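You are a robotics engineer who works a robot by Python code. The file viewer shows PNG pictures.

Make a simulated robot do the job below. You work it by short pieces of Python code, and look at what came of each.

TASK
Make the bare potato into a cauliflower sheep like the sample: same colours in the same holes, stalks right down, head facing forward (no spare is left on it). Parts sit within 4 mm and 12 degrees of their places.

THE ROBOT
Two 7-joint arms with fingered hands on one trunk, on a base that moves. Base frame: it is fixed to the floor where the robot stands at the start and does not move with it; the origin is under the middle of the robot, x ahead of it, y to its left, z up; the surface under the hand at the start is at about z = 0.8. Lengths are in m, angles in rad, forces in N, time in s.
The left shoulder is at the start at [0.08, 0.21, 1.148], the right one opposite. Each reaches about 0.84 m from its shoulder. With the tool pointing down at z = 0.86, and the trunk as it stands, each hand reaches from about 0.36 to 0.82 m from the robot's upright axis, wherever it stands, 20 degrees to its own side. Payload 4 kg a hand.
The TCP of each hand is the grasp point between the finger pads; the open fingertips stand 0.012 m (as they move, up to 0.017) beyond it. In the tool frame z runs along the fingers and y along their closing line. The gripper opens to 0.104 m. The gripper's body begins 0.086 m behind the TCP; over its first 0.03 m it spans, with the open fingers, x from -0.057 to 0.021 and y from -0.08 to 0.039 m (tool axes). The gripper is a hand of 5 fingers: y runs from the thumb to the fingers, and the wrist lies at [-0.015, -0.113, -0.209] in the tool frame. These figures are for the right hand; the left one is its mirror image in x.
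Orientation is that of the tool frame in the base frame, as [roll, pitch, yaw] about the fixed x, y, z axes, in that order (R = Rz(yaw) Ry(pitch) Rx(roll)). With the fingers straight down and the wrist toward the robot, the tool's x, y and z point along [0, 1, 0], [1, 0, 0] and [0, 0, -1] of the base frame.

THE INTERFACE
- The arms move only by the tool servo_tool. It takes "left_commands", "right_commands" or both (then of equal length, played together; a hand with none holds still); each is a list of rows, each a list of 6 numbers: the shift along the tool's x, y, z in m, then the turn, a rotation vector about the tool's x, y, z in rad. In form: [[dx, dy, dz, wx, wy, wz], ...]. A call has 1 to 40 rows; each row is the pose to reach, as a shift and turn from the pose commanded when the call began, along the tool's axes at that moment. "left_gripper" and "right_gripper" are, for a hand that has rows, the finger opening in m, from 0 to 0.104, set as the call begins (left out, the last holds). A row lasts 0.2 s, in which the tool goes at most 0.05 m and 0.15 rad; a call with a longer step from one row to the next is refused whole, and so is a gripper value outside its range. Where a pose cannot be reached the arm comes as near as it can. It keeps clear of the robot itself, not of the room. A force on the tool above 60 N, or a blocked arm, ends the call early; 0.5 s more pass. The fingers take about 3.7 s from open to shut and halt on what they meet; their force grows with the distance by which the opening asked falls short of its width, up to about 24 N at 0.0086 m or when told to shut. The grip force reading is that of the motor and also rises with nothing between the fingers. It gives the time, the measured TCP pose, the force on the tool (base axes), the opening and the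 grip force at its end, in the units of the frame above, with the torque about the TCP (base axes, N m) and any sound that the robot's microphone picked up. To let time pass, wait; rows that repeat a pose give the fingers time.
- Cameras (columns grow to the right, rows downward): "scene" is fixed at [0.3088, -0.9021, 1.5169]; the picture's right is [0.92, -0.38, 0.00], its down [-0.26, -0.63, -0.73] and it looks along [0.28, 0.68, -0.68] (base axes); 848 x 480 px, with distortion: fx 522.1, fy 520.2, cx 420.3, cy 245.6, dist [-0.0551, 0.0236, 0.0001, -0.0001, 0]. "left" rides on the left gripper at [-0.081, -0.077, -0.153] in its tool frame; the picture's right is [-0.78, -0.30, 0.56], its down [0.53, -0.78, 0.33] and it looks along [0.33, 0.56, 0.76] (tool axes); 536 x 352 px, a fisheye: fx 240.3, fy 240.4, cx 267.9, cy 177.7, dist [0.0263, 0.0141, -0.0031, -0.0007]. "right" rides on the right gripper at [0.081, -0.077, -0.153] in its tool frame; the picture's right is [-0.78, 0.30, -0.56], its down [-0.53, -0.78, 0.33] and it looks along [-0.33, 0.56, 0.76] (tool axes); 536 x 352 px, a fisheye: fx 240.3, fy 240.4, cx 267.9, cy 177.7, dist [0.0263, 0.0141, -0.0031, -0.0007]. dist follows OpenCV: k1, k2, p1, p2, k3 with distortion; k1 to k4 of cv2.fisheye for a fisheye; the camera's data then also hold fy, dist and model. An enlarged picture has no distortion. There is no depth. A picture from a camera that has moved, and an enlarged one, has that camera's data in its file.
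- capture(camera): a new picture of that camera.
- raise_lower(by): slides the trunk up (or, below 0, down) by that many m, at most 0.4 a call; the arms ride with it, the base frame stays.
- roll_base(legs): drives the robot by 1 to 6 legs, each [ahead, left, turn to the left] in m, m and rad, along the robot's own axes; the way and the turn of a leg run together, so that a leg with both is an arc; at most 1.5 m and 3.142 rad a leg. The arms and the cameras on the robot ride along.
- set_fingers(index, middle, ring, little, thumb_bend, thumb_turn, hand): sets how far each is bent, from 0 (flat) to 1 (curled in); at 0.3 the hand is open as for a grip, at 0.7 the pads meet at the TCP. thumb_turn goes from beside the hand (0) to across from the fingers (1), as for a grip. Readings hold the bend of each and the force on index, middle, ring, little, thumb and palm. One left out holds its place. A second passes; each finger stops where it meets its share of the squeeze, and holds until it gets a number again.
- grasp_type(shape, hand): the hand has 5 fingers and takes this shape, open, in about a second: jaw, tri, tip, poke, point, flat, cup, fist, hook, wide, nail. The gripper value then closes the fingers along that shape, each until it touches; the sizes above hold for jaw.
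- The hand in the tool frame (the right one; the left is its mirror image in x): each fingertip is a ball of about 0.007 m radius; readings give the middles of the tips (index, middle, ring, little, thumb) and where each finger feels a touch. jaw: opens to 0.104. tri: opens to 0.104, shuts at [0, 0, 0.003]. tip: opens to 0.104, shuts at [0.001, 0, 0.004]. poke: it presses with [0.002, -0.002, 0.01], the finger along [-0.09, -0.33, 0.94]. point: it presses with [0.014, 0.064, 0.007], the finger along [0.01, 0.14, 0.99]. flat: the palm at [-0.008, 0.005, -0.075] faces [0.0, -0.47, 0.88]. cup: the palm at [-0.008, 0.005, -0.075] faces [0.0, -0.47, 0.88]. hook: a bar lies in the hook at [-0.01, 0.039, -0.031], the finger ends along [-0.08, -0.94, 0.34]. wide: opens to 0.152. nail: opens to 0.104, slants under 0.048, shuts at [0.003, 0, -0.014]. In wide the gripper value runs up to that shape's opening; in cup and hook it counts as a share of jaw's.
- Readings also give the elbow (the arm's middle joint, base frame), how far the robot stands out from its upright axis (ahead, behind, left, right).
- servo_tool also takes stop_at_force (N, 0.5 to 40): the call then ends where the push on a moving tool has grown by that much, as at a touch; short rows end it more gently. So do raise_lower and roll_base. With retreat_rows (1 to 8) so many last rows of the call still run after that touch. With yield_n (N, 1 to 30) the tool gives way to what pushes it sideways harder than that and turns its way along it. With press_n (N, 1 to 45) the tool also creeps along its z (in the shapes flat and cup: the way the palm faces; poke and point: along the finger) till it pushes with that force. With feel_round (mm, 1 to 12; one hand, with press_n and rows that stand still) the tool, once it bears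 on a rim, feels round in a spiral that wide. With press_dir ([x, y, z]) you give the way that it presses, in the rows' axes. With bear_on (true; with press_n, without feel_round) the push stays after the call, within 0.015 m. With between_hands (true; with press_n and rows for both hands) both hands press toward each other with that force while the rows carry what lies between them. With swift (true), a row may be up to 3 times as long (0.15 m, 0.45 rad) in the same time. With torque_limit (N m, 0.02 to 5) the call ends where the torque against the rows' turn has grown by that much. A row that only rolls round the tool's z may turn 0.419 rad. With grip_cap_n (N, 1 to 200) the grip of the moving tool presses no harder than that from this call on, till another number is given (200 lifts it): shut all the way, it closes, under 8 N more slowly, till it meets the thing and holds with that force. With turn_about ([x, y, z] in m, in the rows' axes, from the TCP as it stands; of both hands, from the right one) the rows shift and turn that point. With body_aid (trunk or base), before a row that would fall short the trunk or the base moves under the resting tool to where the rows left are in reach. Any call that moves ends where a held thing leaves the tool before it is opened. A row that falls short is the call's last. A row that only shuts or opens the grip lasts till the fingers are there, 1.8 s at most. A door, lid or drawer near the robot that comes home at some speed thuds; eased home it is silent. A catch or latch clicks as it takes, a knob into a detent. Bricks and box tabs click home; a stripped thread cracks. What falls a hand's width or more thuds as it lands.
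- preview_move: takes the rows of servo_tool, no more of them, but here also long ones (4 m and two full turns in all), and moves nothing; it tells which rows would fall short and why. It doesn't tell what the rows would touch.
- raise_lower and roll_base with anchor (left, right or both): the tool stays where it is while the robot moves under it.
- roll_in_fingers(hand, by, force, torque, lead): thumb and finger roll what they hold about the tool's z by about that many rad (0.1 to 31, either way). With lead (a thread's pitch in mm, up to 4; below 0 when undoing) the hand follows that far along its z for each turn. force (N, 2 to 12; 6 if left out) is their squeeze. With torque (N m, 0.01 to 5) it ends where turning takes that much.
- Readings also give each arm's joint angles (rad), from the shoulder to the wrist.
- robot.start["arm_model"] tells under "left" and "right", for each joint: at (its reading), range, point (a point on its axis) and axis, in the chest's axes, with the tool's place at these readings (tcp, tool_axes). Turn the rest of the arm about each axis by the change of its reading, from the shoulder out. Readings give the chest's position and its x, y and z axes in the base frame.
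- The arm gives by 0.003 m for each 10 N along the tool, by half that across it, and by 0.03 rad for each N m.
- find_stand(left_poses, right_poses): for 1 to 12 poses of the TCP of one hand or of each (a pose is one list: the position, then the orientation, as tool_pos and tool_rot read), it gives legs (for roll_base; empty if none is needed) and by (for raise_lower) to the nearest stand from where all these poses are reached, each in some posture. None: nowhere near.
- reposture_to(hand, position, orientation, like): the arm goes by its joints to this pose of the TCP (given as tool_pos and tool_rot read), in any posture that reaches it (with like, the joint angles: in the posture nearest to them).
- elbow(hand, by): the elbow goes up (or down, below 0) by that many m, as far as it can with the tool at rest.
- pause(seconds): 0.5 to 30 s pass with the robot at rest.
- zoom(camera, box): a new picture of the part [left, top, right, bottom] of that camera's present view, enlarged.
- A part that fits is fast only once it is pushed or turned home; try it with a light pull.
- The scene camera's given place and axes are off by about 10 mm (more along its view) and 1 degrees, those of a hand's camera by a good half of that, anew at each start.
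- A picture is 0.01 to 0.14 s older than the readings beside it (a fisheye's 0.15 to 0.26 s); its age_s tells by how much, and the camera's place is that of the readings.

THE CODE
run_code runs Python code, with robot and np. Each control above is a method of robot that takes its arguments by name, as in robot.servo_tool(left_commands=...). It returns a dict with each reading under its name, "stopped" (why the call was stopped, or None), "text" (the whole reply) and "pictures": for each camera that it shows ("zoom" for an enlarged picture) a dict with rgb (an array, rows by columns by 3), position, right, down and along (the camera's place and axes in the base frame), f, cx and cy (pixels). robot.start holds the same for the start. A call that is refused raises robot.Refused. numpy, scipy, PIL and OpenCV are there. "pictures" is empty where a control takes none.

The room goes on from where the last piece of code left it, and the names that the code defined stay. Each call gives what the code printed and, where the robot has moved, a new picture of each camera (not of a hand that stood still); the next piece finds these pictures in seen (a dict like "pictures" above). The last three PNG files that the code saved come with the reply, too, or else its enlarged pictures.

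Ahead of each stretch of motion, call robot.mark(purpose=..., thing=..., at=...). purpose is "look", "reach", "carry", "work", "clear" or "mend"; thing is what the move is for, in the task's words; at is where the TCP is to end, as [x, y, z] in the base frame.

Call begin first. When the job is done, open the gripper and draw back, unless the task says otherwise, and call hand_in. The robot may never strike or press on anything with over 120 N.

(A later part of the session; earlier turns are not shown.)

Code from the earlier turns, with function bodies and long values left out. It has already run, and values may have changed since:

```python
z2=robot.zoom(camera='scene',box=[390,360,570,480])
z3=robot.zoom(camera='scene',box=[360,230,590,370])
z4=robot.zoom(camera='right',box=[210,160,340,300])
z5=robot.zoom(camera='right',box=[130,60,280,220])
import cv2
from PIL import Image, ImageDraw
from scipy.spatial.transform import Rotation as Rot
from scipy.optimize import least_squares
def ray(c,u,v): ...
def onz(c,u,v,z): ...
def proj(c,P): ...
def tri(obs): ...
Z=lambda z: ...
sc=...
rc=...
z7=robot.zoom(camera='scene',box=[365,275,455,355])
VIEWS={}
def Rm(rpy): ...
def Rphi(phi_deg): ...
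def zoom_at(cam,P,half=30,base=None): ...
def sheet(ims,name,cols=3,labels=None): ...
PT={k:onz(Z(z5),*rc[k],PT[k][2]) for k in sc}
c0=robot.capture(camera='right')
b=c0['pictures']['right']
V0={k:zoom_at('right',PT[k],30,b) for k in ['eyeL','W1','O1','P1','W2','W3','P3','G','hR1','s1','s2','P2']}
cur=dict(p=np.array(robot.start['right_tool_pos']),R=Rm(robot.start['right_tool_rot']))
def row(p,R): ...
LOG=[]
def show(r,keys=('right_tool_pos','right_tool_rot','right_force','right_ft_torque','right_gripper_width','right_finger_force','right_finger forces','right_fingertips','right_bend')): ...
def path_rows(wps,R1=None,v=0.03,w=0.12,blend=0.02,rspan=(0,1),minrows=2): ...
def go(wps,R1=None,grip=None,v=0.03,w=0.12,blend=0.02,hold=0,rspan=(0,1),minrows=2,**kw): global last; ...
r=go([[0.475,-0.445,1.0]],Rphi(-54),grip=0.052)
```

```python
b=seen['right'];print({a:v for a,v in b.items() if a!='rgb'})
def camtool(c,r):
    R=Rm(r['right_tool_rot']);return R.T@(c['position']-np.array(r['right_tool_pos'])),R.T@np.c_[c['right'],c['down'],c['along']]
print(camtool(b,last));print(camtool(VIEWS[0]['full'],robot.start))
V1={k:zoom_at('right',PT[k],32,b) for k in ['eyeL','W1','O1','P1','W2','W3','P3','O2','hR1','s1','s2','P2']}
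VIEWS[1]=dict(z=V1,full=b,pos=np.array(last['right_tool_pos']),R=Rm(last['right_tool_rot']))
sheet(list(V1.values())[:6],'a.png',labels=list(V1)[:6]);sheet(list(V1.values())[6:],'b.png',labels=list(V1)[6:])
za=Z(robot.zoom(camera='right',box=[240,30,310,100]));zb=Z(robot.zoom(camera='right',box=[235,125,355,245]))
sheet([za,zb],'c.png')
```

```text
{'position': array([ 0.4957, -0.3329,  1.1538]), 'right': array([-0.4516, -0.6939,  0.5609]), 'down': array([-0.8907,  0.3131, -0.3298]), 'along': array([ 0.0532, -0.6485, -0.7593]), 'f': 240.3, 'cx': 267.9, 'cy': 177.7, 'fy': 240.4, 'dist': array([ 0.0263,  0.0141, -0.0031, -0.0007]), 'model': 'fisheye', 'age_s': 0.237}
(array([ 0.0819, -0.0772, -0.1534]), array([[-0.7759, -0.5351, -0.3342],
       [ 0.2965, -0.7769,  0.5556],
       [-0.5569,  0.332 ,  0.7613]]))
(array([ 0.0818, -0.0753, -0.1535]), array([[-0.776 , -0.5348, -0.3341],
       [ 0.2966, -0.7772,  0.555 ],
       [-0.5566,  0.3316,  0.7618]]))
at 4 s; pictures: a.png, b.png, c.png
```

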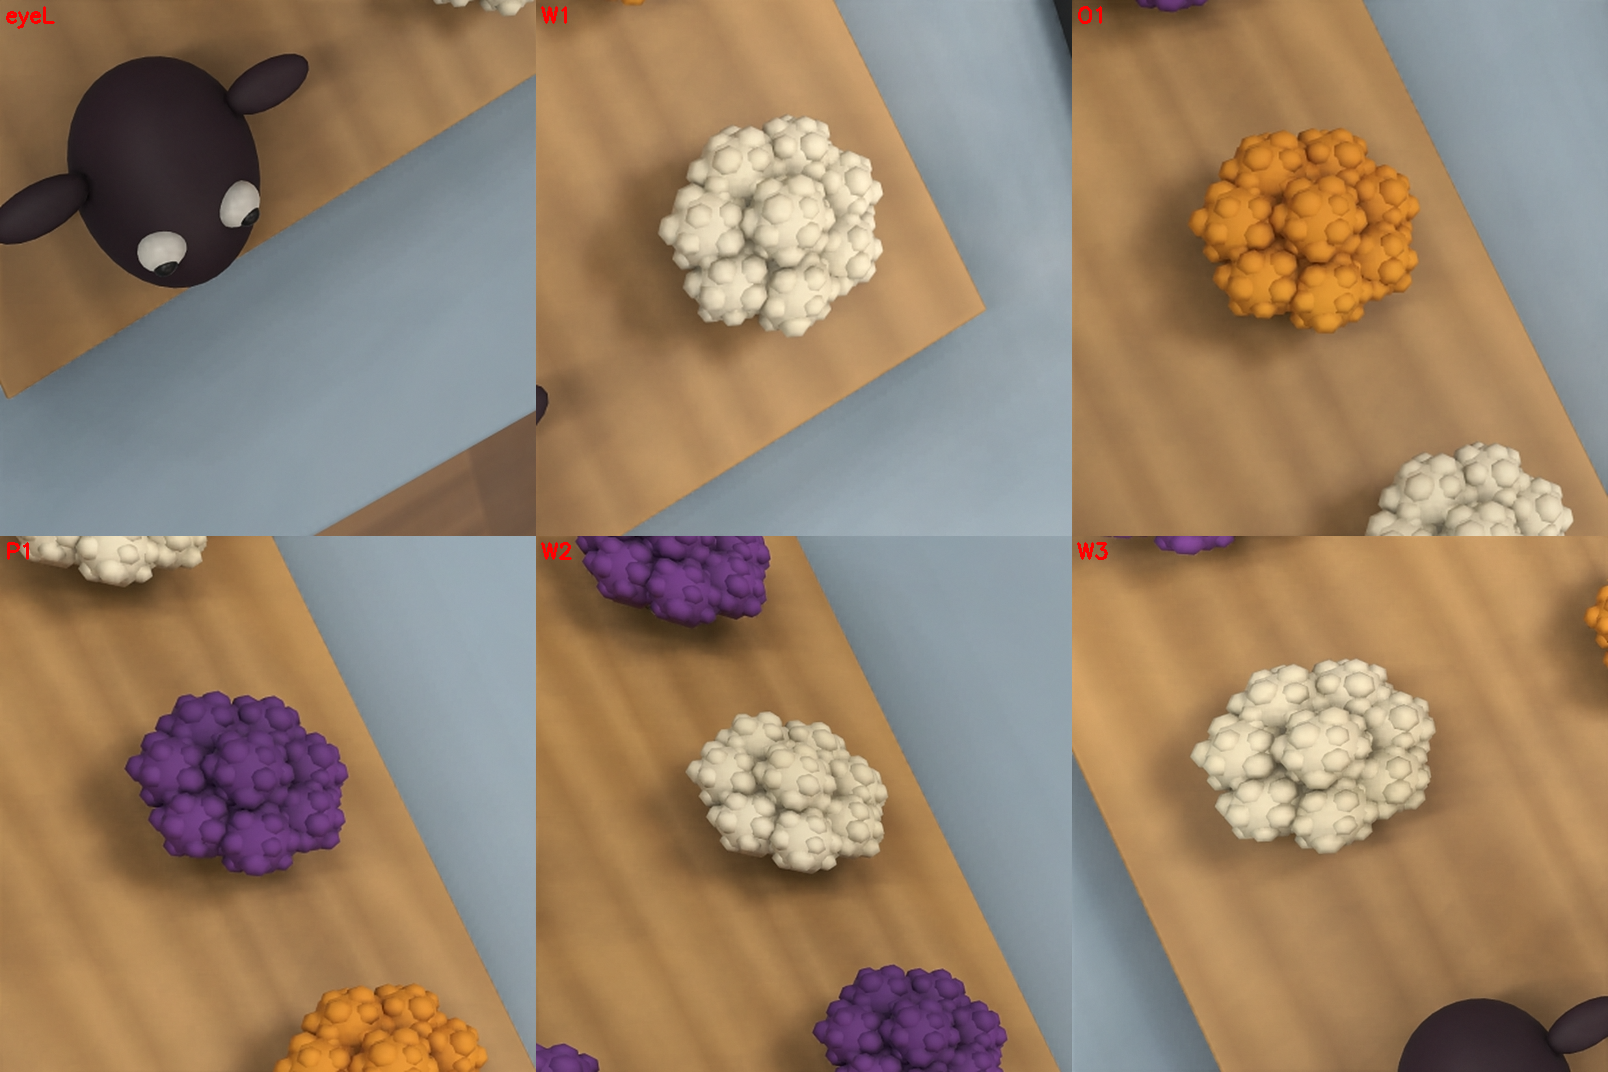

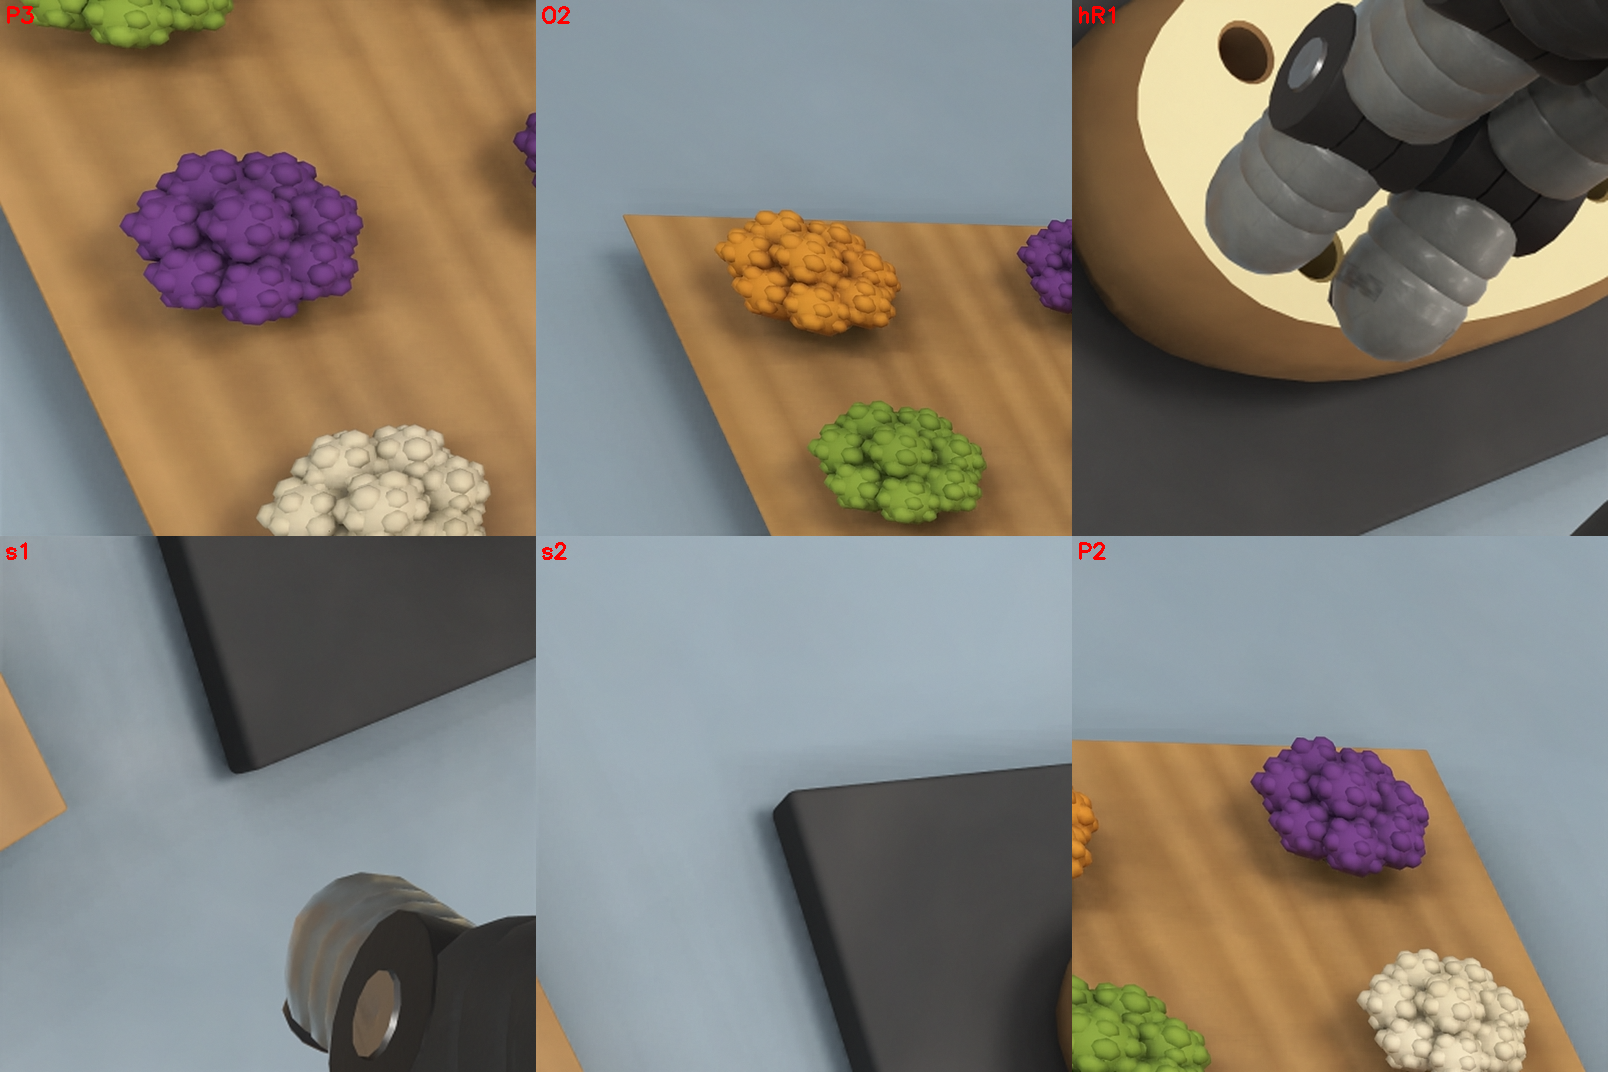

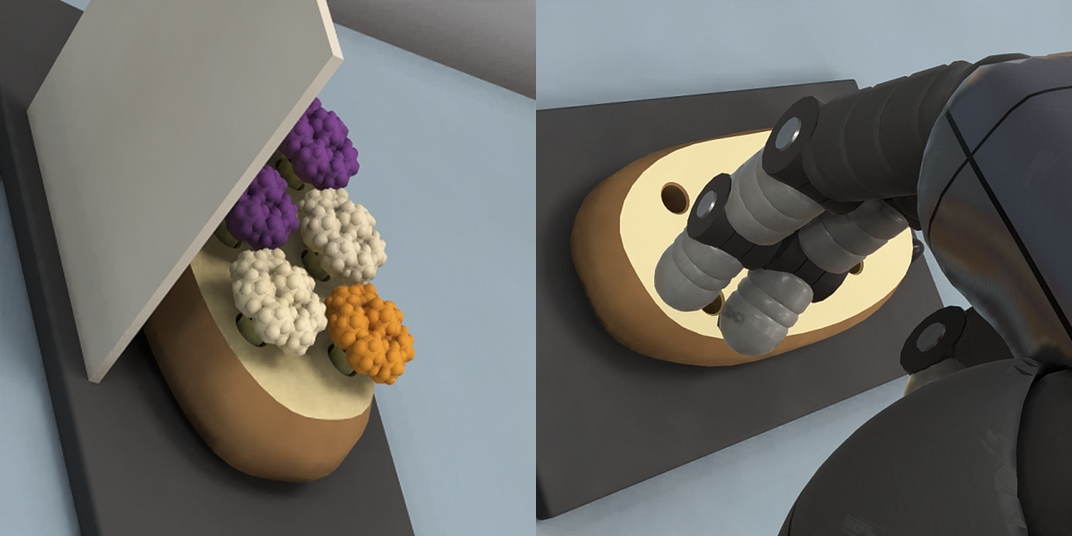

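```python
sb=seen['scene']
def szoom(u,v,hw=64):
    hh=int(hw*480/848);l=int(np.clip(u-hw,0,848-2*hw));t=int(np.clip(v-hh,0,480-2*hh))
    return Z(robot.zoom(camera='scene',box=[l,t,l+2*hw,t+2*hh]))
SZ={'a':szoom(420,330,72),'b':szoom(530,280,72),'p':szoom(480,440,72)}
sheet(list(SZ.values()),'a.png',cols=2)
def hole_fit(c,u,v,dbg=False):
    im=c['rgb'].astype(float);g=cv2.GaussianBlur(im[...,1],(0,0),0.7)
    u,v=int(round(u)),int(round(v))
    win=g[max(0,v-70):v+70,max(0,u-70):u+70];hi=np.percentile(win,80)
    m=(g<hi*0.86).astype(np.uint8)
    n,lab,st,ce=cv2.connectedComponentsWithStats(m)
    cand=[i for i in range(1,n) if 100<st[i,4]<30000]
    if not cand: return None
    i=min(cand,key=lambda i:np.hypot(ce[i,0]-u,ce[i,1]-v))
    cs,_=cv2.findContours((lab==i).astype(np.uint8),cv2.RETR_EXTERNAL,cv2.CHAIN_APPROX_NONE)
    e=cv2.fitEllipse(cs[0]);q=cv2.contourArea(cs[0])/(np.pi*e[1][0]*e[1][1]/4)
    return e[0],e[1],q,cs[0][:,0,:]
for nm,(u,v) in dict(hR1=(321,218),hL1=(436,190),hR2=(358,333),hL2=(478,302),hR3=(398,458),hL3=(524,425)).items():
    uv=proj(SZ['p'],onz(Z(z2),u,v,0.85));print(nm,hole_fit(SZ['p'],*uv)[:3],uv)
print(hole_fit(V0['hR1'],267,266)[:3],hole_fit(V0['hR1'],338,118)[:3],hole_fit(V1['hR1'],174,52)[:3])
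```

```text
hR1 ((270.217529296875, 90.60749053955078), (54.91961669921875, 59.861480712890625), 0.9992056288626914) [270.943   89.7184]
hL1 ((443.20086669921875, 48.33857345581055), (53.155677795410156, 59.86284255981445), 0.9995293636831405) [442.4545  47.9565]
hR2 ((325.7987060546875, 261.90203857421875), (59.054134368896484, 62.92631530761719), 0.9996279101808802) [326.1213 261.2288]
hL2 ((505.5118103027344, 216.0322723388672), (56.66655731201172, 63.32125473022461), 0.9999419003066351) [505.09   214.9927]
hR3 ((386.3822326660156, 448.910888671875), (62.84771728515625, 67.57183837890625), 0.9997366134814132) [385.7735 447.6532]
hL3 ((573.5980834960938, 398.9689025878906), (60.534912109375, 67.85494995117188), 0.999040221758905) [573.6908 398.4343]
((266.6344299316406, 266.5798645019531), (49.847469329833984, 64.87142944335938), 0.9991244502298063) ((338.4114074707031, 117.7977066040039), (45.167720794677734, 60.91800308227539), 0.9990539154546386) ((173.6821746826172, 52.00068283081055), (51.4388427734375, 68.59577941894531), 0.999362164865101)
at 4 s; pictures: a.png
```

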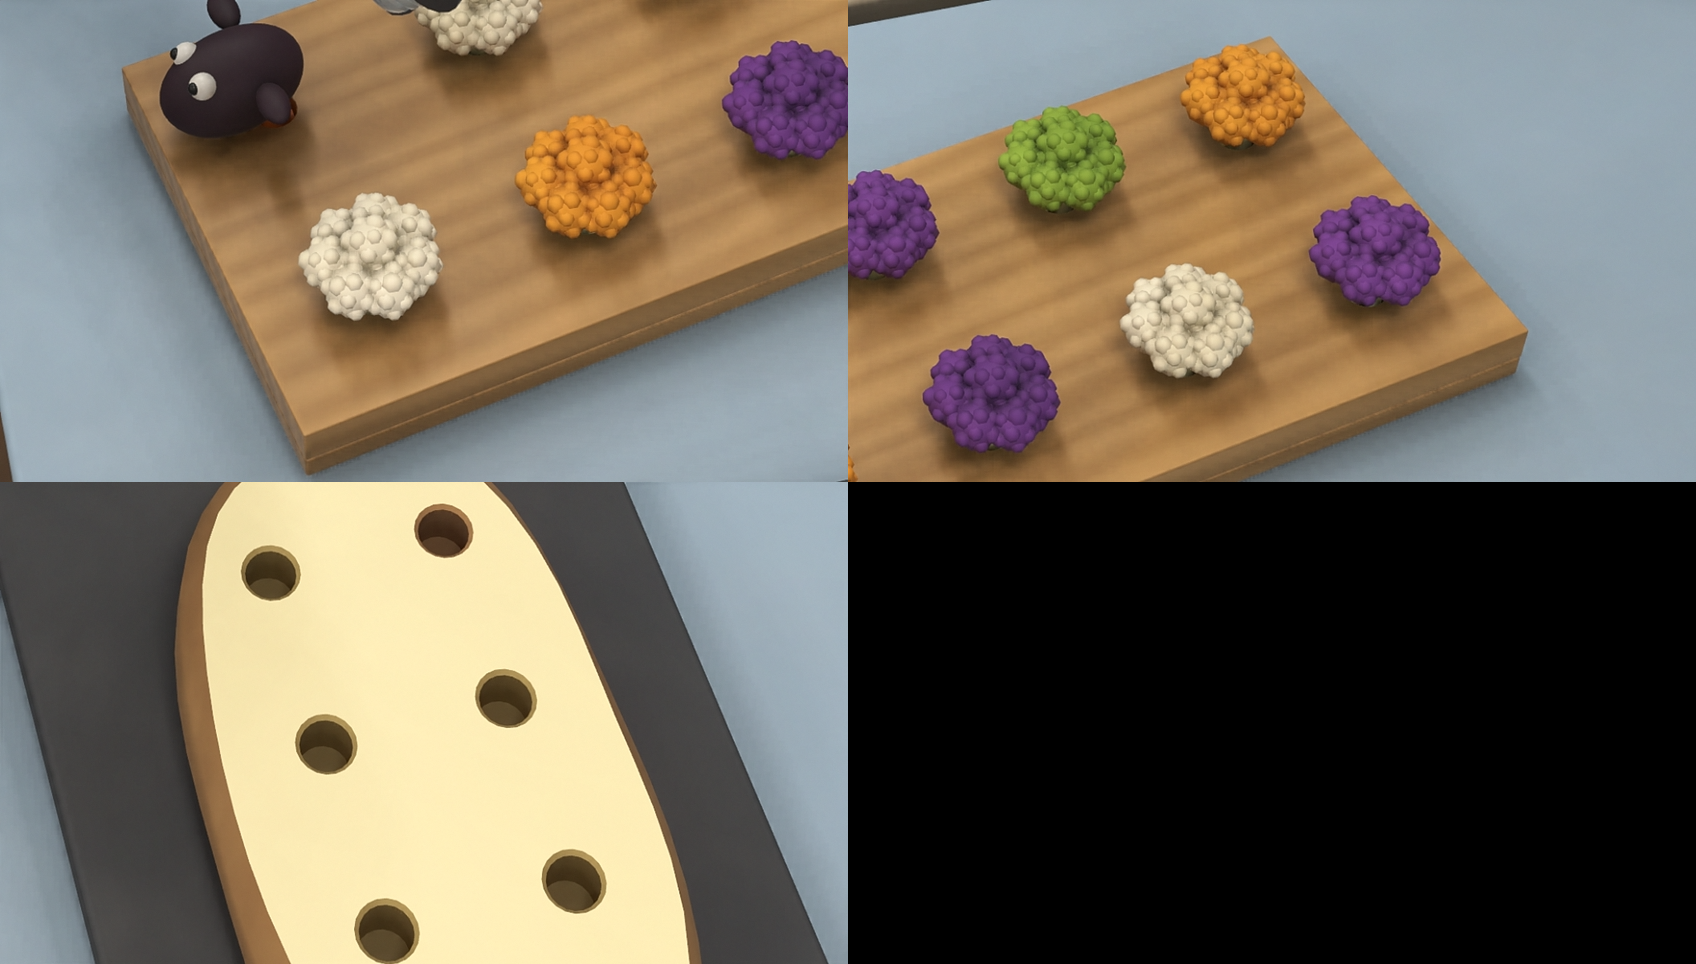

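```python
OBS=[] # (view, cam, name, u, v, sigma_mm)
def add(view,c,d,s=0.25):
    for k,(u,v) in d.items(): OBS.append((view,c,k,u,v,s))
add('s',SZ['a'],dict(c1=(305,436),c4=(122,69),eyeL=(202.5,86),earL=(272,103)),0.35)
add('s',Z(z7),dict(earR=(279.5,97)),0.5)
add('s',SZ['b'],dict(c2=(680,332),c3=(422,36)),0.35)
for nm,(u,v) in dict(hR1=(270,90),hL1=(443,48),hR2=(326,262),hL2=(505,216),hR3=(386,449),hL3=(573,399)).items():
    add('s',SZ['p'],{nm:hole_fit(SZ['p'],u,v)[0]},0.12)
add(0,V0['eyeL'],dict(c4=(46,260),eyeR=(231,237),eyeL=(292.5,272),earR=(216,144),earL=(390,246)))
add(0,V0['W1'],dict(c1=(327,518)));add(0,V0['W2'],dict(c2=(460,179)));add(0,V0['G'],dict(c3=(308,60)))
add(0,V0['hR1'],dict(hR1=(266.6,266.6),hL1=(338.4,117.8)),0.12)
add(1,V1['eyeL'],dict(c4=(8,398),eyeR=(162,254),eyeL=(240,204),earL=(269,84),earR=(42,208)))
add(1,V1['W1'],dict(c1=(449,309)));add(1,V1['O2'],dict(c3=(88,215)));add(1,V1['P2'],dict(c2=(355,214)))
add(1,V1['hR1'],dict(hL1=(173.7,52.0)),0.12)
def flor_mask(c,col):
    hsv=cv2.cvtColor(cv2.GaussianBlur(c['rgb'],(0,0),0.8),cv2.COLOR_RGB2HSV).astype(int);H,S,V=hsv[...,0],hsv[...,1],hsv[...,2]
    if col=='W': m=(S<85)&(S>22)&(H>12)&(H<32)&(V>95)
    if col=='O': m=(S>185)&(H>8)&(H<22)&(V>100)
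    if col=='P': m=(H>125)&(H<165)&(S>70)
    if col=='G': m=(H>28)&(H<55)&(S>110)
    return cv2.morphologyEx(cv2.morphologyEx(m.astype(np.uint8),cv2.MORPH_OPEN,np.ones((3,3))),cv2.MORPH_CLOSE,np.ones((5,5)))
def flor(c,col,u,v):
    m=flor_mask(c,col);n,lab,st,ce=cv2.connectedComponentsWithStats(m)
    i=min([i for i in range(1,n) if st[i,4]>2000],key=lambda i:np.hypot(ce[i,0]-u,ce[i,1]-v))
    cs,_=cv2.findContours((lab==i).astype(np.uint8),cv2.RETR_EXTERNAL,cv2.CHAIN_APPROX_NONE)
    h=cv2.convexHull(cs[0]);M=cv2.moments(h)
    im=c['rgb'].copy();cv2.polylines(im,[h],True,(255,0,0),1)
    return (M['m10']/M['m00'],M['m01']/M['m00']),im,h[:,0,:]
dbg=[];HULL=[]
for vi,V in ((0,V0),(1,V1)):
    for k in ['W1','O1','P1','W2','W3','P3','P2']:
        uv,im,h=flor(V[k],k[0],260,250);add(vi,V[k],{k:uv},0.7);dbg.append(cv2.resize(im,(268,268)));HULL.append((vi,V[k],k,h))
for k,c in dict(W1=SZ['a'],O1=SZ['a'],P1=SZ['b'],W2=SZ['b'],P2=SZ['b'],W3=Z(z7),P3=Z(z3)).items():
    uv,im,h=flor(c,k[0],*proj(c,onz(Z(z3),*sc[k],0.85)));add('s',c,{k:uv},0.7);dbg.append(cv2.resize(im,(268,152)));HULL.append(('s',c,k,h))
sheet(dbg,'a.png',cols=7)
TIPS=[(1,V1['hR1'],np.array([0.0081,0.0329,0.0035]),196,212),(1,V1['hR1'],np.array([-0.0092,0.0331,0.0032]),326,296)]
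def Cax(c): return np.c_[c['right'],c['down'],c['along']]
def adj(c,d):
    C=Cax(c);C2=C@Rot.from_rotvec(d[3:6]).as_matrix();o=dict(c)
    o['position']=c['position']+C@d[:3];o['right'],o['down'],o['along']=C2.T;return o
GROUPS=[['c1','c2','c3','c4'],['hR1','hL1','hR2','hL2','hR3','hL3','hH'],['W1','O1','P1','W2','W3','P3','P2']]
def BA(verbose=True,sp=0.0006,sr=0.0008):
    global CAL,PTS
    names=sorted({o[2] for o in OBS});views=sorted({o[0] for o in OBS if o[0]!='s'}|{t[0] for t in TIPS})
    x0=[np.zeros(12+6*len(views))]
    for n in names:
        ob=[(o[1],o[3],o[4]) for o in OBS if o[2]==n]
        x0.append(onz(*ob[0],0.84))
    x0=np.concatenate(x0)
    loc=[Cax(o[1]).T@ray(o[1],o[3],o[4])[1] for o in OBS];loct=[Cax(t[1]).T@ray(t[1],t[3],t[4])[1] for t in TIPS]
    def un(x):
        D={'s':x[:6],'m':x[6:12]}
        for i,v in enumerate(views): D[v]=x[6:12]+x[12+6*i:18+6*i]
        return D,dict(zip(names,x[12+6*len(views):].reshape(-1,3)))
    def e(c,d,Rd,l,P):
        q=Rd.T@(Cax(c).T@(P-c['position'])-d[:3]);return (q-l*(q@l))*1000
    def f(x):
        D,P=un(x);RD={k:Rot.from_rotvec(d[3:]).as_matrix() for k,d in D.items()};r=[]
        for o,l in zip(OBS,loc): r.append(e(o[1],D[o[0]],RD[o[0]],l,P[o[2]])/o[5])
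        for t,l in zip(TIPS,loct): r.append(e(t[1],D[t[0]],RD[t[0]],l,VIEWS[t[0]]['pos']+VIEWS[t[0]]['R']@t[2])/1.0)
        r+= [x[:3]/0.012,x[3:6]/0.02,x[6:9]/0.005,x[9:12]/0.01]
        for i in range(len(views)): r+=[x[12+6*i:15+6*i]/sp,x[15+6*i:18+6*i]/sr]
        for g in GROUPS:
            z=np.array([P[n][2] for n in g if n in P]);r.append((z-z.mean())/0.0002)
        return np.concatenate(r)
    s=least_squares(f,x0,x_scale=0.001,loss='soft_l1',f_scale=2);CAL,PTS=un(s.x)
    sd=np.sqrt(np.diag(np.linalg.inv(s.jac.T@s.jac)))
    if verbose:
        for k,v in CAL.items(): print(k,v)
        print('sd',sd[:12])
        r=f(s.x);
        for i,n in enumerate(names): print(n,PTS[n],sd[12+6*len(views)+3*i:][:3],[(o[0],round(float(np.linalg.norm(r[3*j:3*j+3])*o[5]),2)) for j,o in enumerate(OBS) if o[2]==n])
        print('tips',r[3*len(OBS):3*len(OBS)+3*len(TIPS)])
BA()
```

```text
s [ 0.0056 -0.0023  0.0099 -0.0145  0.0048  0.0196]
m [ 0.0011 -0.0031  0.0019  0.002  -0.0012 -0.0075]
0 [ 0.0011 -0.0032  0.0016  0.0021 -0.0012 -0.0078]
1 [ 0.0012 -0.003   0.0021  0.0019 -0.0013 -0.0074]
sd [0.004  0.0032 0.0067 0.0029 0.0064 0.0058 0.0011 0.0014 0.0033 0.0046 0.0031 0.0065]
O1 [ 0.5585 -0.431   0.8427] [0.0012 0.0017 0.002 ] [(0, 0.06), (1, 0.25), ('s', 0.24)]
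P1 [ 0.6229 -0.4299  0.8427] [0.0017 0.002  0.002 ] [(0, 0.13), (1, 0.19), ('s', 0.16)]
P2 [ 0.7518 -0.4278  0.8427] [0.0029 0.0029 0.002 ] [(0, 0.22), (1, 0.3), ('s', 0.24)]
P3 [ 0.6218 -0.3587  0.8427] [0.0019 0.0024 0.002 ] [(0, 0.4), (1, 0.26), ('s', 0.2)]
W1 [ 0.4942 -0.4321  0.8427] [0.0009 0.0014 0.002 ] [(0, 0.11), (1, 0.18), ('s', 0.14)]
W2 [ 0.6875 -0.4288  0.8427] [0.0023 0.0024 0.002 ] [(0, 0.3), (1, 0.14), ('s', 0.21)]
W3 [ 0.5576 -0.3597  0.8427] [0.0015 0.0021 0.002 ] [(0, 0.32), (1, 0.27), ('s', 0.16)]
c1 [ 0.4607 -0.4664  0.8258] [0.0007 0.0011 0.002 ] [('s', 0.11), (0, 0.08), (1, 0.1)]
c2 [ 0.7858 -0.4612  0.8257] [0.0032 0.003  0.002 ] [('s', 0.24), (0, 0.13), (1, 0.08)]
c3 [ 0.7834 -0.3235  0.8258] [0.0034 0.0036 0.002 ] [('s', 0.32), (0, 0.05), (1, 0.12)]
c4 [ 0.4584 -0.329   0.8257] [0.0015 0.0021 0.002 ] [('s', 0.19), (0, 0.12), (1, 0.08)]
earL [ 0.4867 -0.3804  0.8536] [0.0011 0.0017 0.0019] [('s', 0.3), (0, 0.11), (1, 0.08)]
earR [ 0.4861 -0.3429  0.8531] [0.0014 0.002  0.002 ] [('s', 0.15), (0, 0.17), (1, 0.15)]
eyeL [ 0.4703 -0.3683  0.8552] [0.0012 0.0018 0.0019] [('s', 0.27), (0, 0.14), (1, 0.09)]
eyeR [ 0.4696 -0.3553  0.8558] [0.0013 0.0019 0.002 ] [(0, 0.14), (1, 0.14)]
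hL1 [ 0.5336 -0.5984  0.8536] [0.0012 0.0014 0.0018] [('s', 0.09), (0, 0.05), (1, 0.06)]
hL2 [ 0.5268 -0.6404  0.8536] [0.0015 0.0016 0.0019] [('s', 0.08)]
hL3 [ 0.52   -0.6823  0.8536] [0.0018 0.0019 0.0019] [('s', 0.07)]
hR1 [ 0.4916 -0.5917  0.8536] [0.001  0.0013 0.0019] [('s', 0.09), (0, 0.01)]
hR2 [ 0.4849 -0.6336  0.8536] [0.0013 0.0015 0.0019] [('s', 0.08)]
hR3 [ 0.4781 -0.6755  0.8536] [0.0016 0.0018 0.0019] [('s', 0.07)]
tips [ 0.1641  0.1762  0.0073 -0.039   0.1446  0.0049]
at 4 s; pictures: a.png
```

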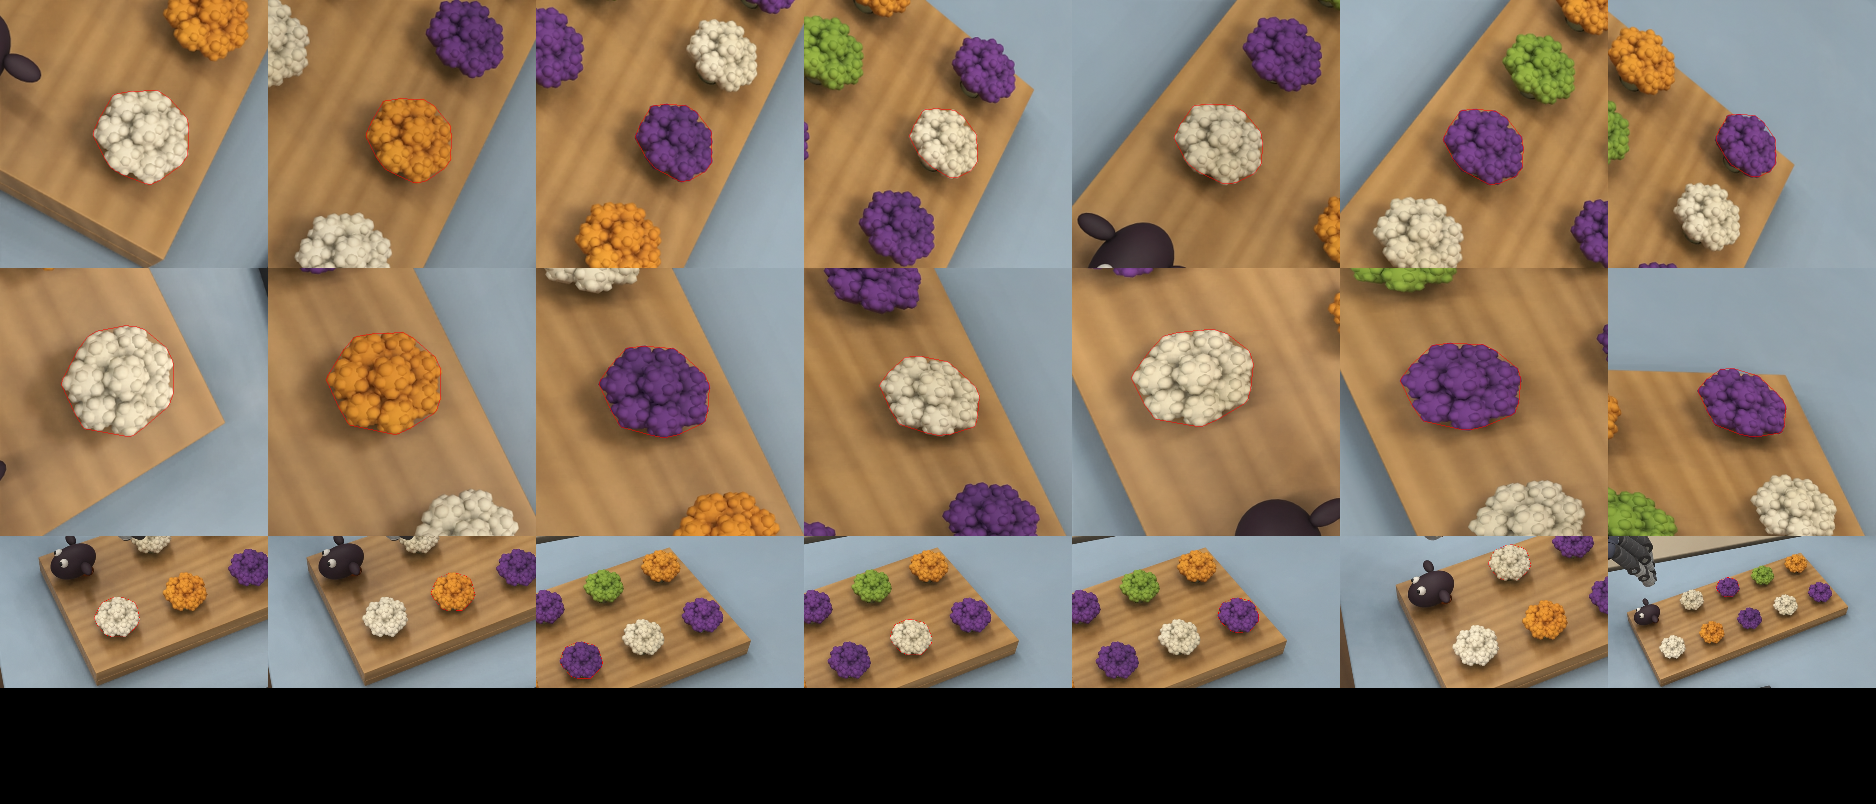

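```python
robot.mark(purpose='reach',thing='orange floret',at=[0.5585,-0.431,0.844])
r=go([[0.5585,-0.431,0.93],[0.5585,-0.431,0.89]],Rphi(-54),blend=0.03);show(r)
def newview(keys,half=36):
    i=max(VIEWS)+1;b=robot.capture(camera='right')['pictures']['right']
    ba=adj(b,CAL['m']);V={}
    for k in keys:
        u,v=proj(ba,PTS[k])
        if 5<u<531 and 5<v<347: V[k]=zoom_at('right',PTS[k],half,ba)
    VIEWS[i]=dict(z=V,full=b,pos=np.array(last['right_tool_pos']),R=Rm(last['right_tool_rot']))
    print('view',i,camtool(b,last)[0]);return i,V
def marked(c,keys,d=None):
    ca=adj(c,CAL['m'] if d is None else d);im=c['rgb'].copy()
    for k in keys:
        u,v=proj(ca,PTS[k] if isinstance(k,str) else k)
        if 0<u<im.shape[1] and 0<v<im.shape[0]: cv2.drawMarker(im,(int(round(u)),int(round(v))),(255,0,0),cv2.MARKER_CROSS,9,1)
    return im
i2,V2=newview(['O1','W1','P1','W2','W3','P3','c1','c2','c3','c4','eyeL','hL1','hR1','hL3'],40)
ims=[marked(V2[k],PTS) for k in V2];ks=list(V2)
sheet(ims[:6],'a.png',labels=ks[:6]);sheet(ims[6:],'b.png',labels=ks[6:])
```

```text
stopped: None t 6.0
   right_tool_pos [0.5587, -0.4305, 0.8895]
   right_tool_rot [3.141, 0.007, 0.627]
   right_force [0.5, 0.8, -0.7]
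   right_ft_torque [0.01, 0.01, 0.03]
   right_gripper_width 0.0517
   right_finger_force 0.1
   right_finger forces [0.0, 0.1, 0.1, 0.1, 0.1, 0.1]
   right_fingertips [[0.0081, 0.0329, 0.0035], [-0.0092, 0.0331, 0.0032], [-0.0249, -0.0069, -0.0548], [-0.0354, -0.0082, -0.0616], [-0.0008, -0.0342, 0.0015]]
   right_bend [0.5, 0.5, 0.95, 0.96, 0.5, 1.0]
view 2 [ 0.0812 -0.0768 -0.1542]
at 6 s; pictures: scene, right, a.png, b.png
```

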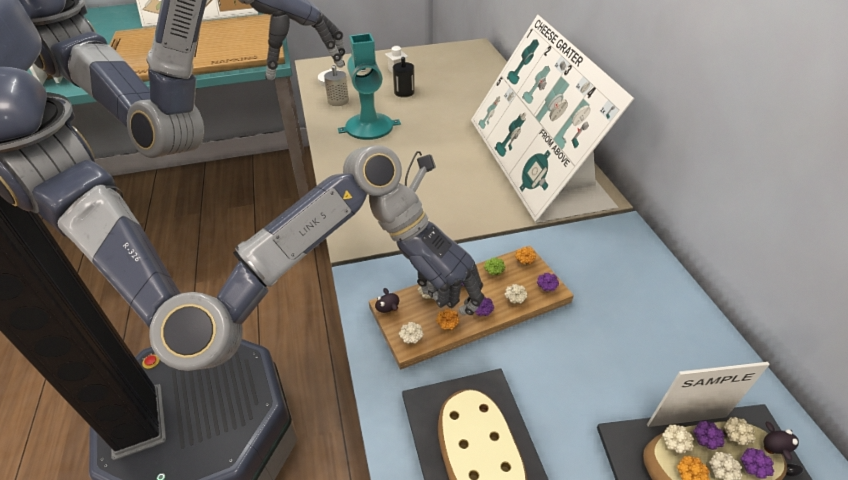

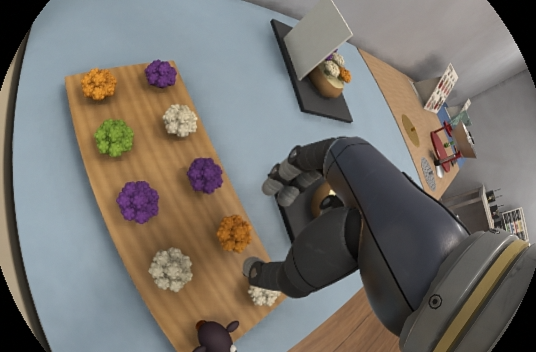

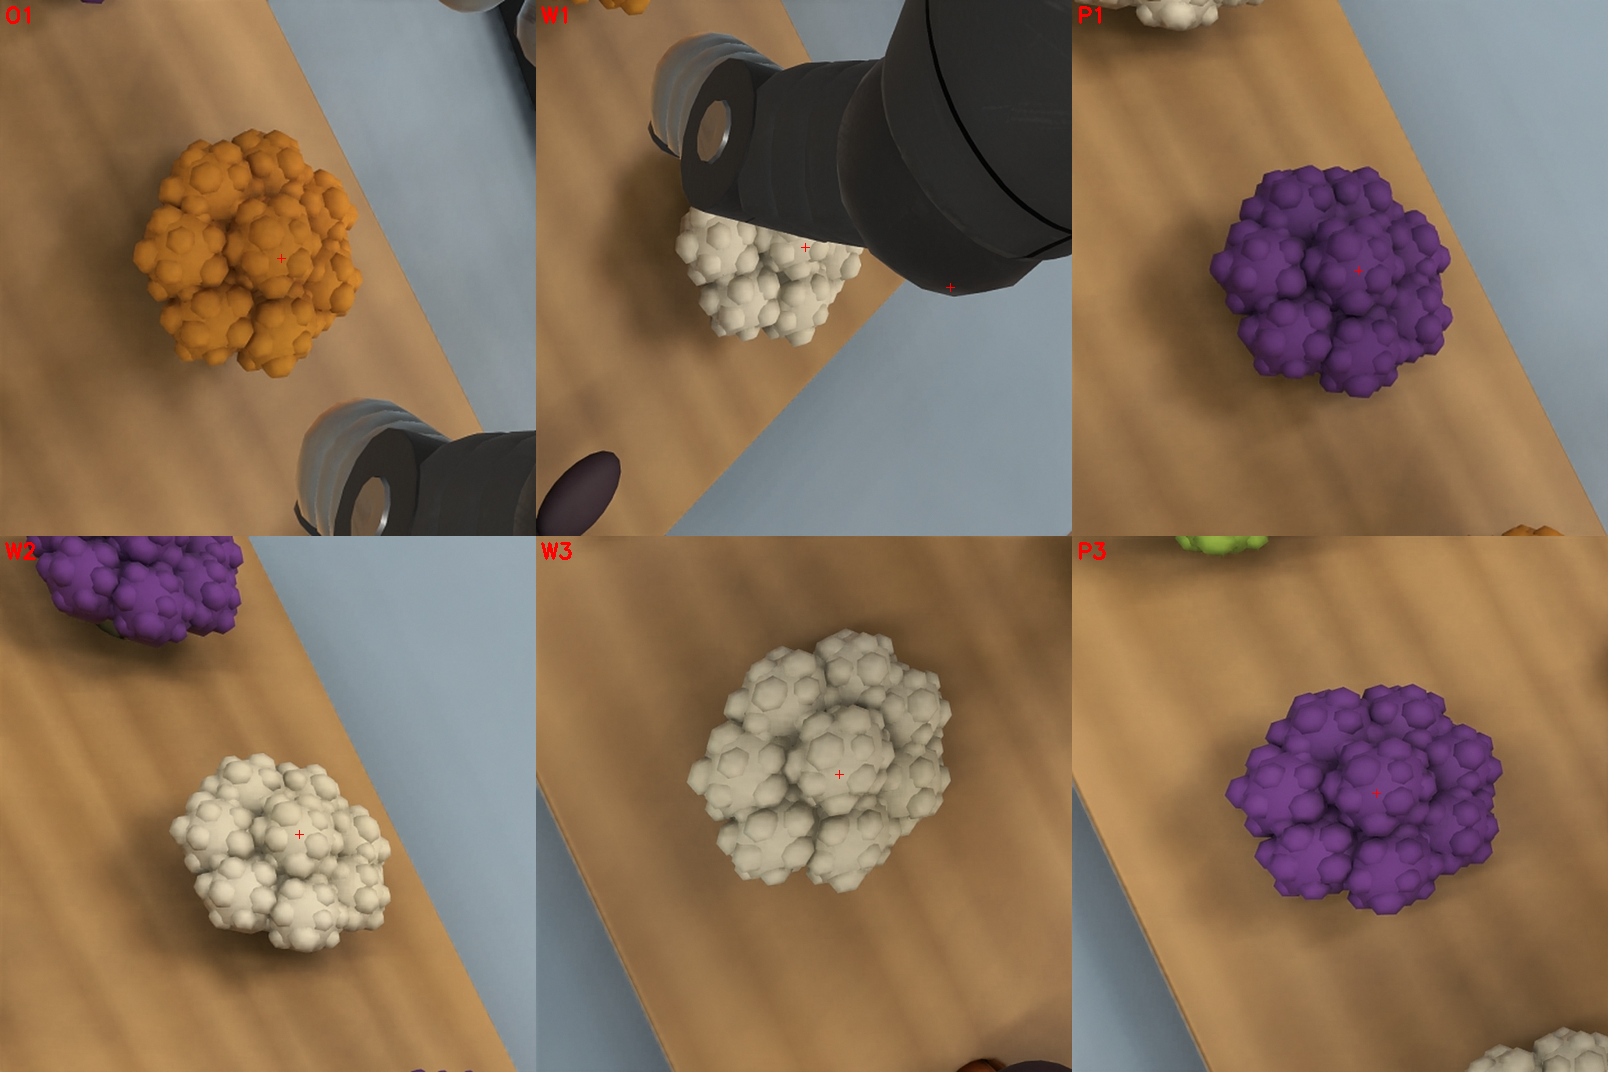

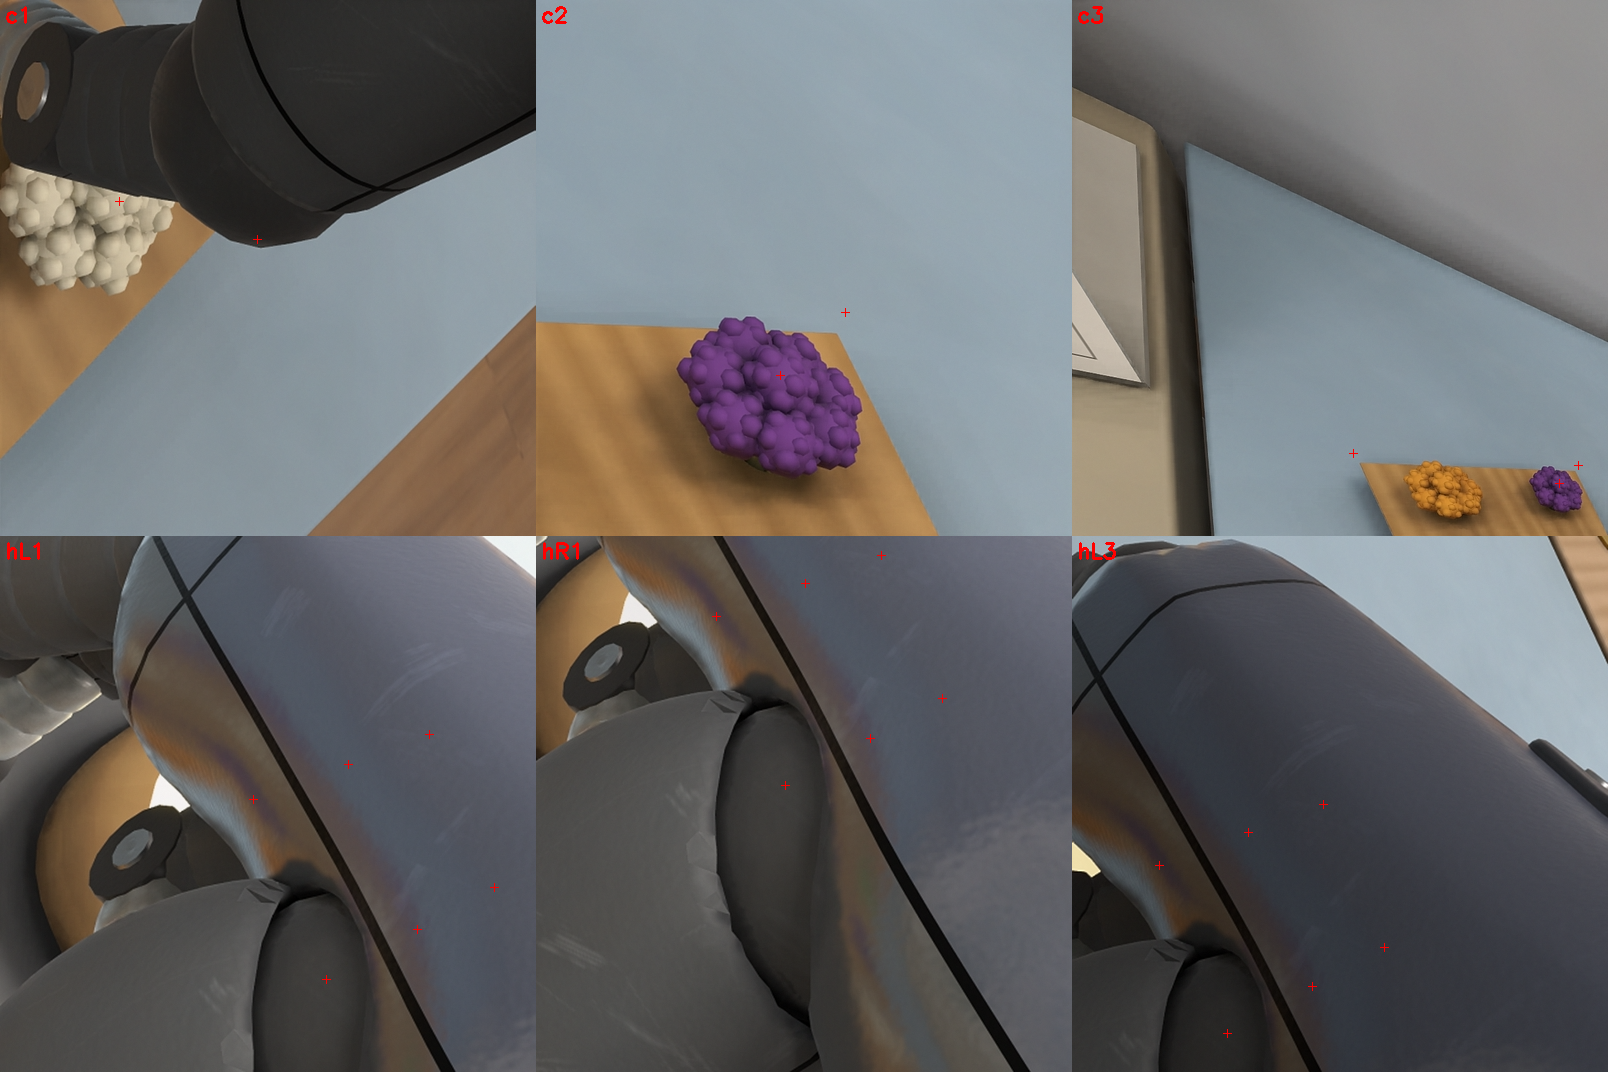

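```python
for k in ['O1','P1','W2','W3','P3']:
    uv,im,h=flor(V2[k],k[0],265,265);add(2,V2[k],{k:uv},0.5);HULL.append((2,V2[k],k,h));print(k,uv)
uv,im,h=flor(V2['c2'],'P',235,390);add(2,V2['c2'],{'P2':uv},0.7)
add(2,V2['c2'],dict(c2=(301,333)));add(2,V2['c3'],dict(c3=(288,463)),0.6)
BA()
print(seen['right']['position'],VIEWS[2]['full']['position'],V2['O1']['position'])
BA(sp=0.0015)
```

```text
O1 (248.75396117159454, 252.61368711206296)
P1 (262.18122332523757, 279.76916849410895)
W2 (283.7859997822672, 317.10166047165063)
W3 (288.3272793446224, 225.11223438652587)
P3 (296.6538273911464, 261.31023924438216)
s [ 0.0074 -0.007  -0.0174 -0.0142  0.0012  0.0178]
m [ 0.0005 -0.0046 -0.0122  0.0022 -0.002  -0.0111]
0 [ 0.0002 -0.0045 -0.0125  0.0023 -0.0022 -0.0114]
1 [ 0.0003 -0.0039 -0.0095  0.0016 -0.0018 -0.0113]
2 [ 0.0011 -0.006  -0.0136  0.0028 -0.002  -0.0108]
sd [0.0037 0.0032 0.0048 0.0028 0.0055 0.0049 0.001  0.0015 0.0028 0.0038 0.0026 0.0056]
O1 [ 0.5613 -0.4267  0.8378] [0.001  0.0015 0.0018] [(0, 0.21), (1, 0.29), ('s', 0.31), (2, 0.34)]
P1 [ 0.6281 -0.4254  0.8378] [0.0013 0.0017 0.0018] [(0, 0.23), (1, 0.12), ('s', 0.17), (2, 0.1)]
P2 [ 0.762  -0.4227  0.8378] [0.0021 0.0024 0.0018] [(0, 0.31), (1, 0.33), ('s', 0.29), (2, 0.17)]
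P3 [ 0.6266 -0.3513  0.8379] [0.0016 0.0019 0.0018] [(0, 0.43), (1, 0.28), ('s', 0.26), (2, 0.07)]
W1 [ 0.4941 -0.4282  0.8379] [0.0009 0.0014 0.0018] [(0, 0.15), (1, 0.2), ('s', 0.19)]
W2 [ 0.6951 -0.424   0.8379] [0.0017 0.002  0.0018] [(0, 0.41), (1, 0.16), ('s', 0.24), (2, 0.1)]
W3 [ 0.5599 -0.3526  0.8379] [0.0014 0.0017 0.0018] [(0, 0.24), (1, 0.34), ('s', 0.29), (2, 0.18)]
c1 [ 0.4593 -0.4641  0.8204] [0.0008 0.0012 0.0018] [('s', 0.15), (0, 0.11), (1, 0.16)]
c2 [ 0.7973 -0.4574  0.8203] [0.0022 0.0025 0.0018] [('s', 0.28), (0, 0.08), (1, 0.13), (2, 0.13)]
c3 [ 0.7944 -0.3142  0.8203] [0.0026 0.0028 0.0019] [('s', 0.36), (0, 0.12), (1, 0.06), (2, 0.81)]
c4 [ 0.4564 -0.3208  0.8203] [0.0015 0.0018 0.0018] [('s', 0.18), (0, 0.15), (1, 0.13)]
earL [ 0.4861 -0.3743  0.8493] [0.0011 0.0015 0.0018] [('s', 0.32), (0, 0.11), (1, 0.07)]
earR [ 0.4854 -0.3352  0.8487] [0.0013 0.0017 0.0019] [('s', 0.18), (0, 0.19), (1, 0.16)]
eyeL [ 0.469  -0.3618  0.851 ] [0.0012 0.0016 0.0018] [('s', 0.29), (0, 0.16), (1, 0.12)]
eyeR [ 0.4682 -0.3482  0.8517] [0.0013 0.0016 0.0019] [(0, 0.14), (1, 0.13)]
hL1 [ 0.5356 -0.6012  0.8496] [0.0009 0.0013 0.0017] [('s', 0.09), (0, 0.04), (1, 0.05)]
hL2 [ 0.5287 -0.6449  0.8496] [0.0012 0.0014 0.0018] [('s', 0.08)]
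hL3 [ 0.5218 -0.6885  0.8496] [0.0014 0.0015 0.0018] [('s', 0.08)]
hR1 [ 0.492  -0.5944  0.8496] [0.0009 0.0012 0.0018] [('s', 0.09), (0, 0.02)]
hR2 [ 0.4851 -0.638   0.8496] [0.0011 0.0013 0.0018] [('s', 0.08)]
hR3 [ 0.4782 -0.6817  0.8496] [0.0014 0.0015 0.0018] [('s', 0.08)]
tips [ 1.0413  0.4881 -0.0121  0.0402  0.015   0.0113]
[ 0.5802 -0.32    1.0431] [ 0.5802 -0.32    1.0431] [ 0.5802 -0.32    1.0431]
s [ 0.0056 -0.0031 -0.0079 -0.0144  0.0049  0.0207]
m [ 0.0013 -0.0039 -0.0055  0.0004 -0.0006 -0.0073]
0 [ 0.0003 -0.0029 -0.0058  0.0004 -0.0006 -0.0076]
1 [ 0.0007 -0.0035 -0.0028  0.0002 -0.0006 -0.0072]
2 [ 0.0034 -0.0057 -0.0084  0.0005 -0.0006 -0.0073]
sd [0.0042 0.0039 0.007  0.0029 0.0062 0.0057 0.0014 0.0018 0.0038 0.0046 0.0031 0.0063]
O1 [ 0.5602 -0.4301  0.8377] [0.0012 0.0022 0.0028] [(0, 0.16), (1, 0.26), ('s', 0.26), (2, 0.25)]
P1 [ 0.6262 -0.4291  0.8377] [0.0016 0.0025 0.0028] [(0, 0.21), (1, 0.12), ('s', 0.15), (2, 0.09)]
P2 [ 0.7584 -0.427   0.8377] [0.0029 0.0032 0.0028] [(0, 0.29), (1, 0.26), ('s', 0.29), (2, 0.12)]
P3 [ 0.625  -0.3559  0.8377] [0.0019 0.0027 0.0028] [(0, 0.47), (1, 0.2), ('s', 0.2), (2, 0.1)]
W1 [ 0.4941 -0.4312  0.8377] [0.001  0.0021 0.0028] [(0, 0.13), (1, 0.19), ('s', 0.16)]
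W2 [ 0.6924 -0.4281  0.8377] [0.0022 0.0028 0.0028] [(0, 0.37), (1, 0.12), ('s', 0.23), (2, 0.05)]
W3 [ 0.5592 -0.357   0.8377] [0.0015 0.0025 0.0028] [(0, 0.3), (1, 0.28), ('s', 0.21), (2, 0.06)]
c1 [ 0.4595 -0.4664  0.8204] [0.0009 0.002  0.0029] [('s', 0.12), (0, 0.09), (1, 0.12)]
c2 [ 0.7931 -0.4614  0.8204] [0.0032 0.0033 0.0029] [('s', 0.27), (0, 0.11), (1, 0.07), (2, 0.03)]
c3 [ 0.7908 -0.3201  0.8204] [0.0034 0.0037 0.0029] [('s', 0.36), (0, 0.09), (1, 0.04), (2, 0.58)]
c4 [ 0.4573 -0.3253  0.8204] [0.0015 0.0026 0.0029] [('s', 0.19), (0, 0.13), (1, 0.09)]
earL [ 0.4864 -0.3781  0.8489] [0.0011 0.0023 0.0028] [('s', 0.32), (0, 0.1), (1, 0.07)]
earR [ 0.4858 -0.3396  0.8484] [0.0014 0.0025 0.0029] [('s', 0.17), (0, 0.2), (1, 0.17)]
eyeL [ 0.4696 -0.3657  0.8507] [0.0012 0.0023 0.0028] [('s', 0.28), (0, 0.16), (1, 0.12)]
eyeR [ 0.4689 -0.3523  0.8513] [0.0013 0.0024 0.0029] [(0, 0.12), (1, 0.12)]
hL1 [ 0.5342 -0.6021  0.8491] [0.0013 0.0023 0.0027] [('s', 0.09), (0, 0.04), (1, 0.05)]
hL2 [ 0.5272 -0.6451  0.8492] [0.0016 0.0025 0.0028] [('s', 0.08)]
hL3 [ 0.5202 -0.6882  0.8492] [0.0019 0.0028 0.0028] [('s', 0.08)]
hR1 [ 0.4912 -0.5951  0.8492] [0.0012 0.0022 0.0027] [('s', 0.09), (0, 0.02)]
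hR2 [ 0.4842 -0.6381  0.8492] [0.0015 0.0024 0.0028] [('s', 0.08)]
hR3 [ 0.4772 -0.6812  0.8492] [0.0018 0.0027 0.0028] [('s', 0.07)]
tips [ 0.5242  0.1309  0.0073 -0.0115 -0.1253  0.027 ]
at 6 s; pictures: none, as the robot has not moved
```

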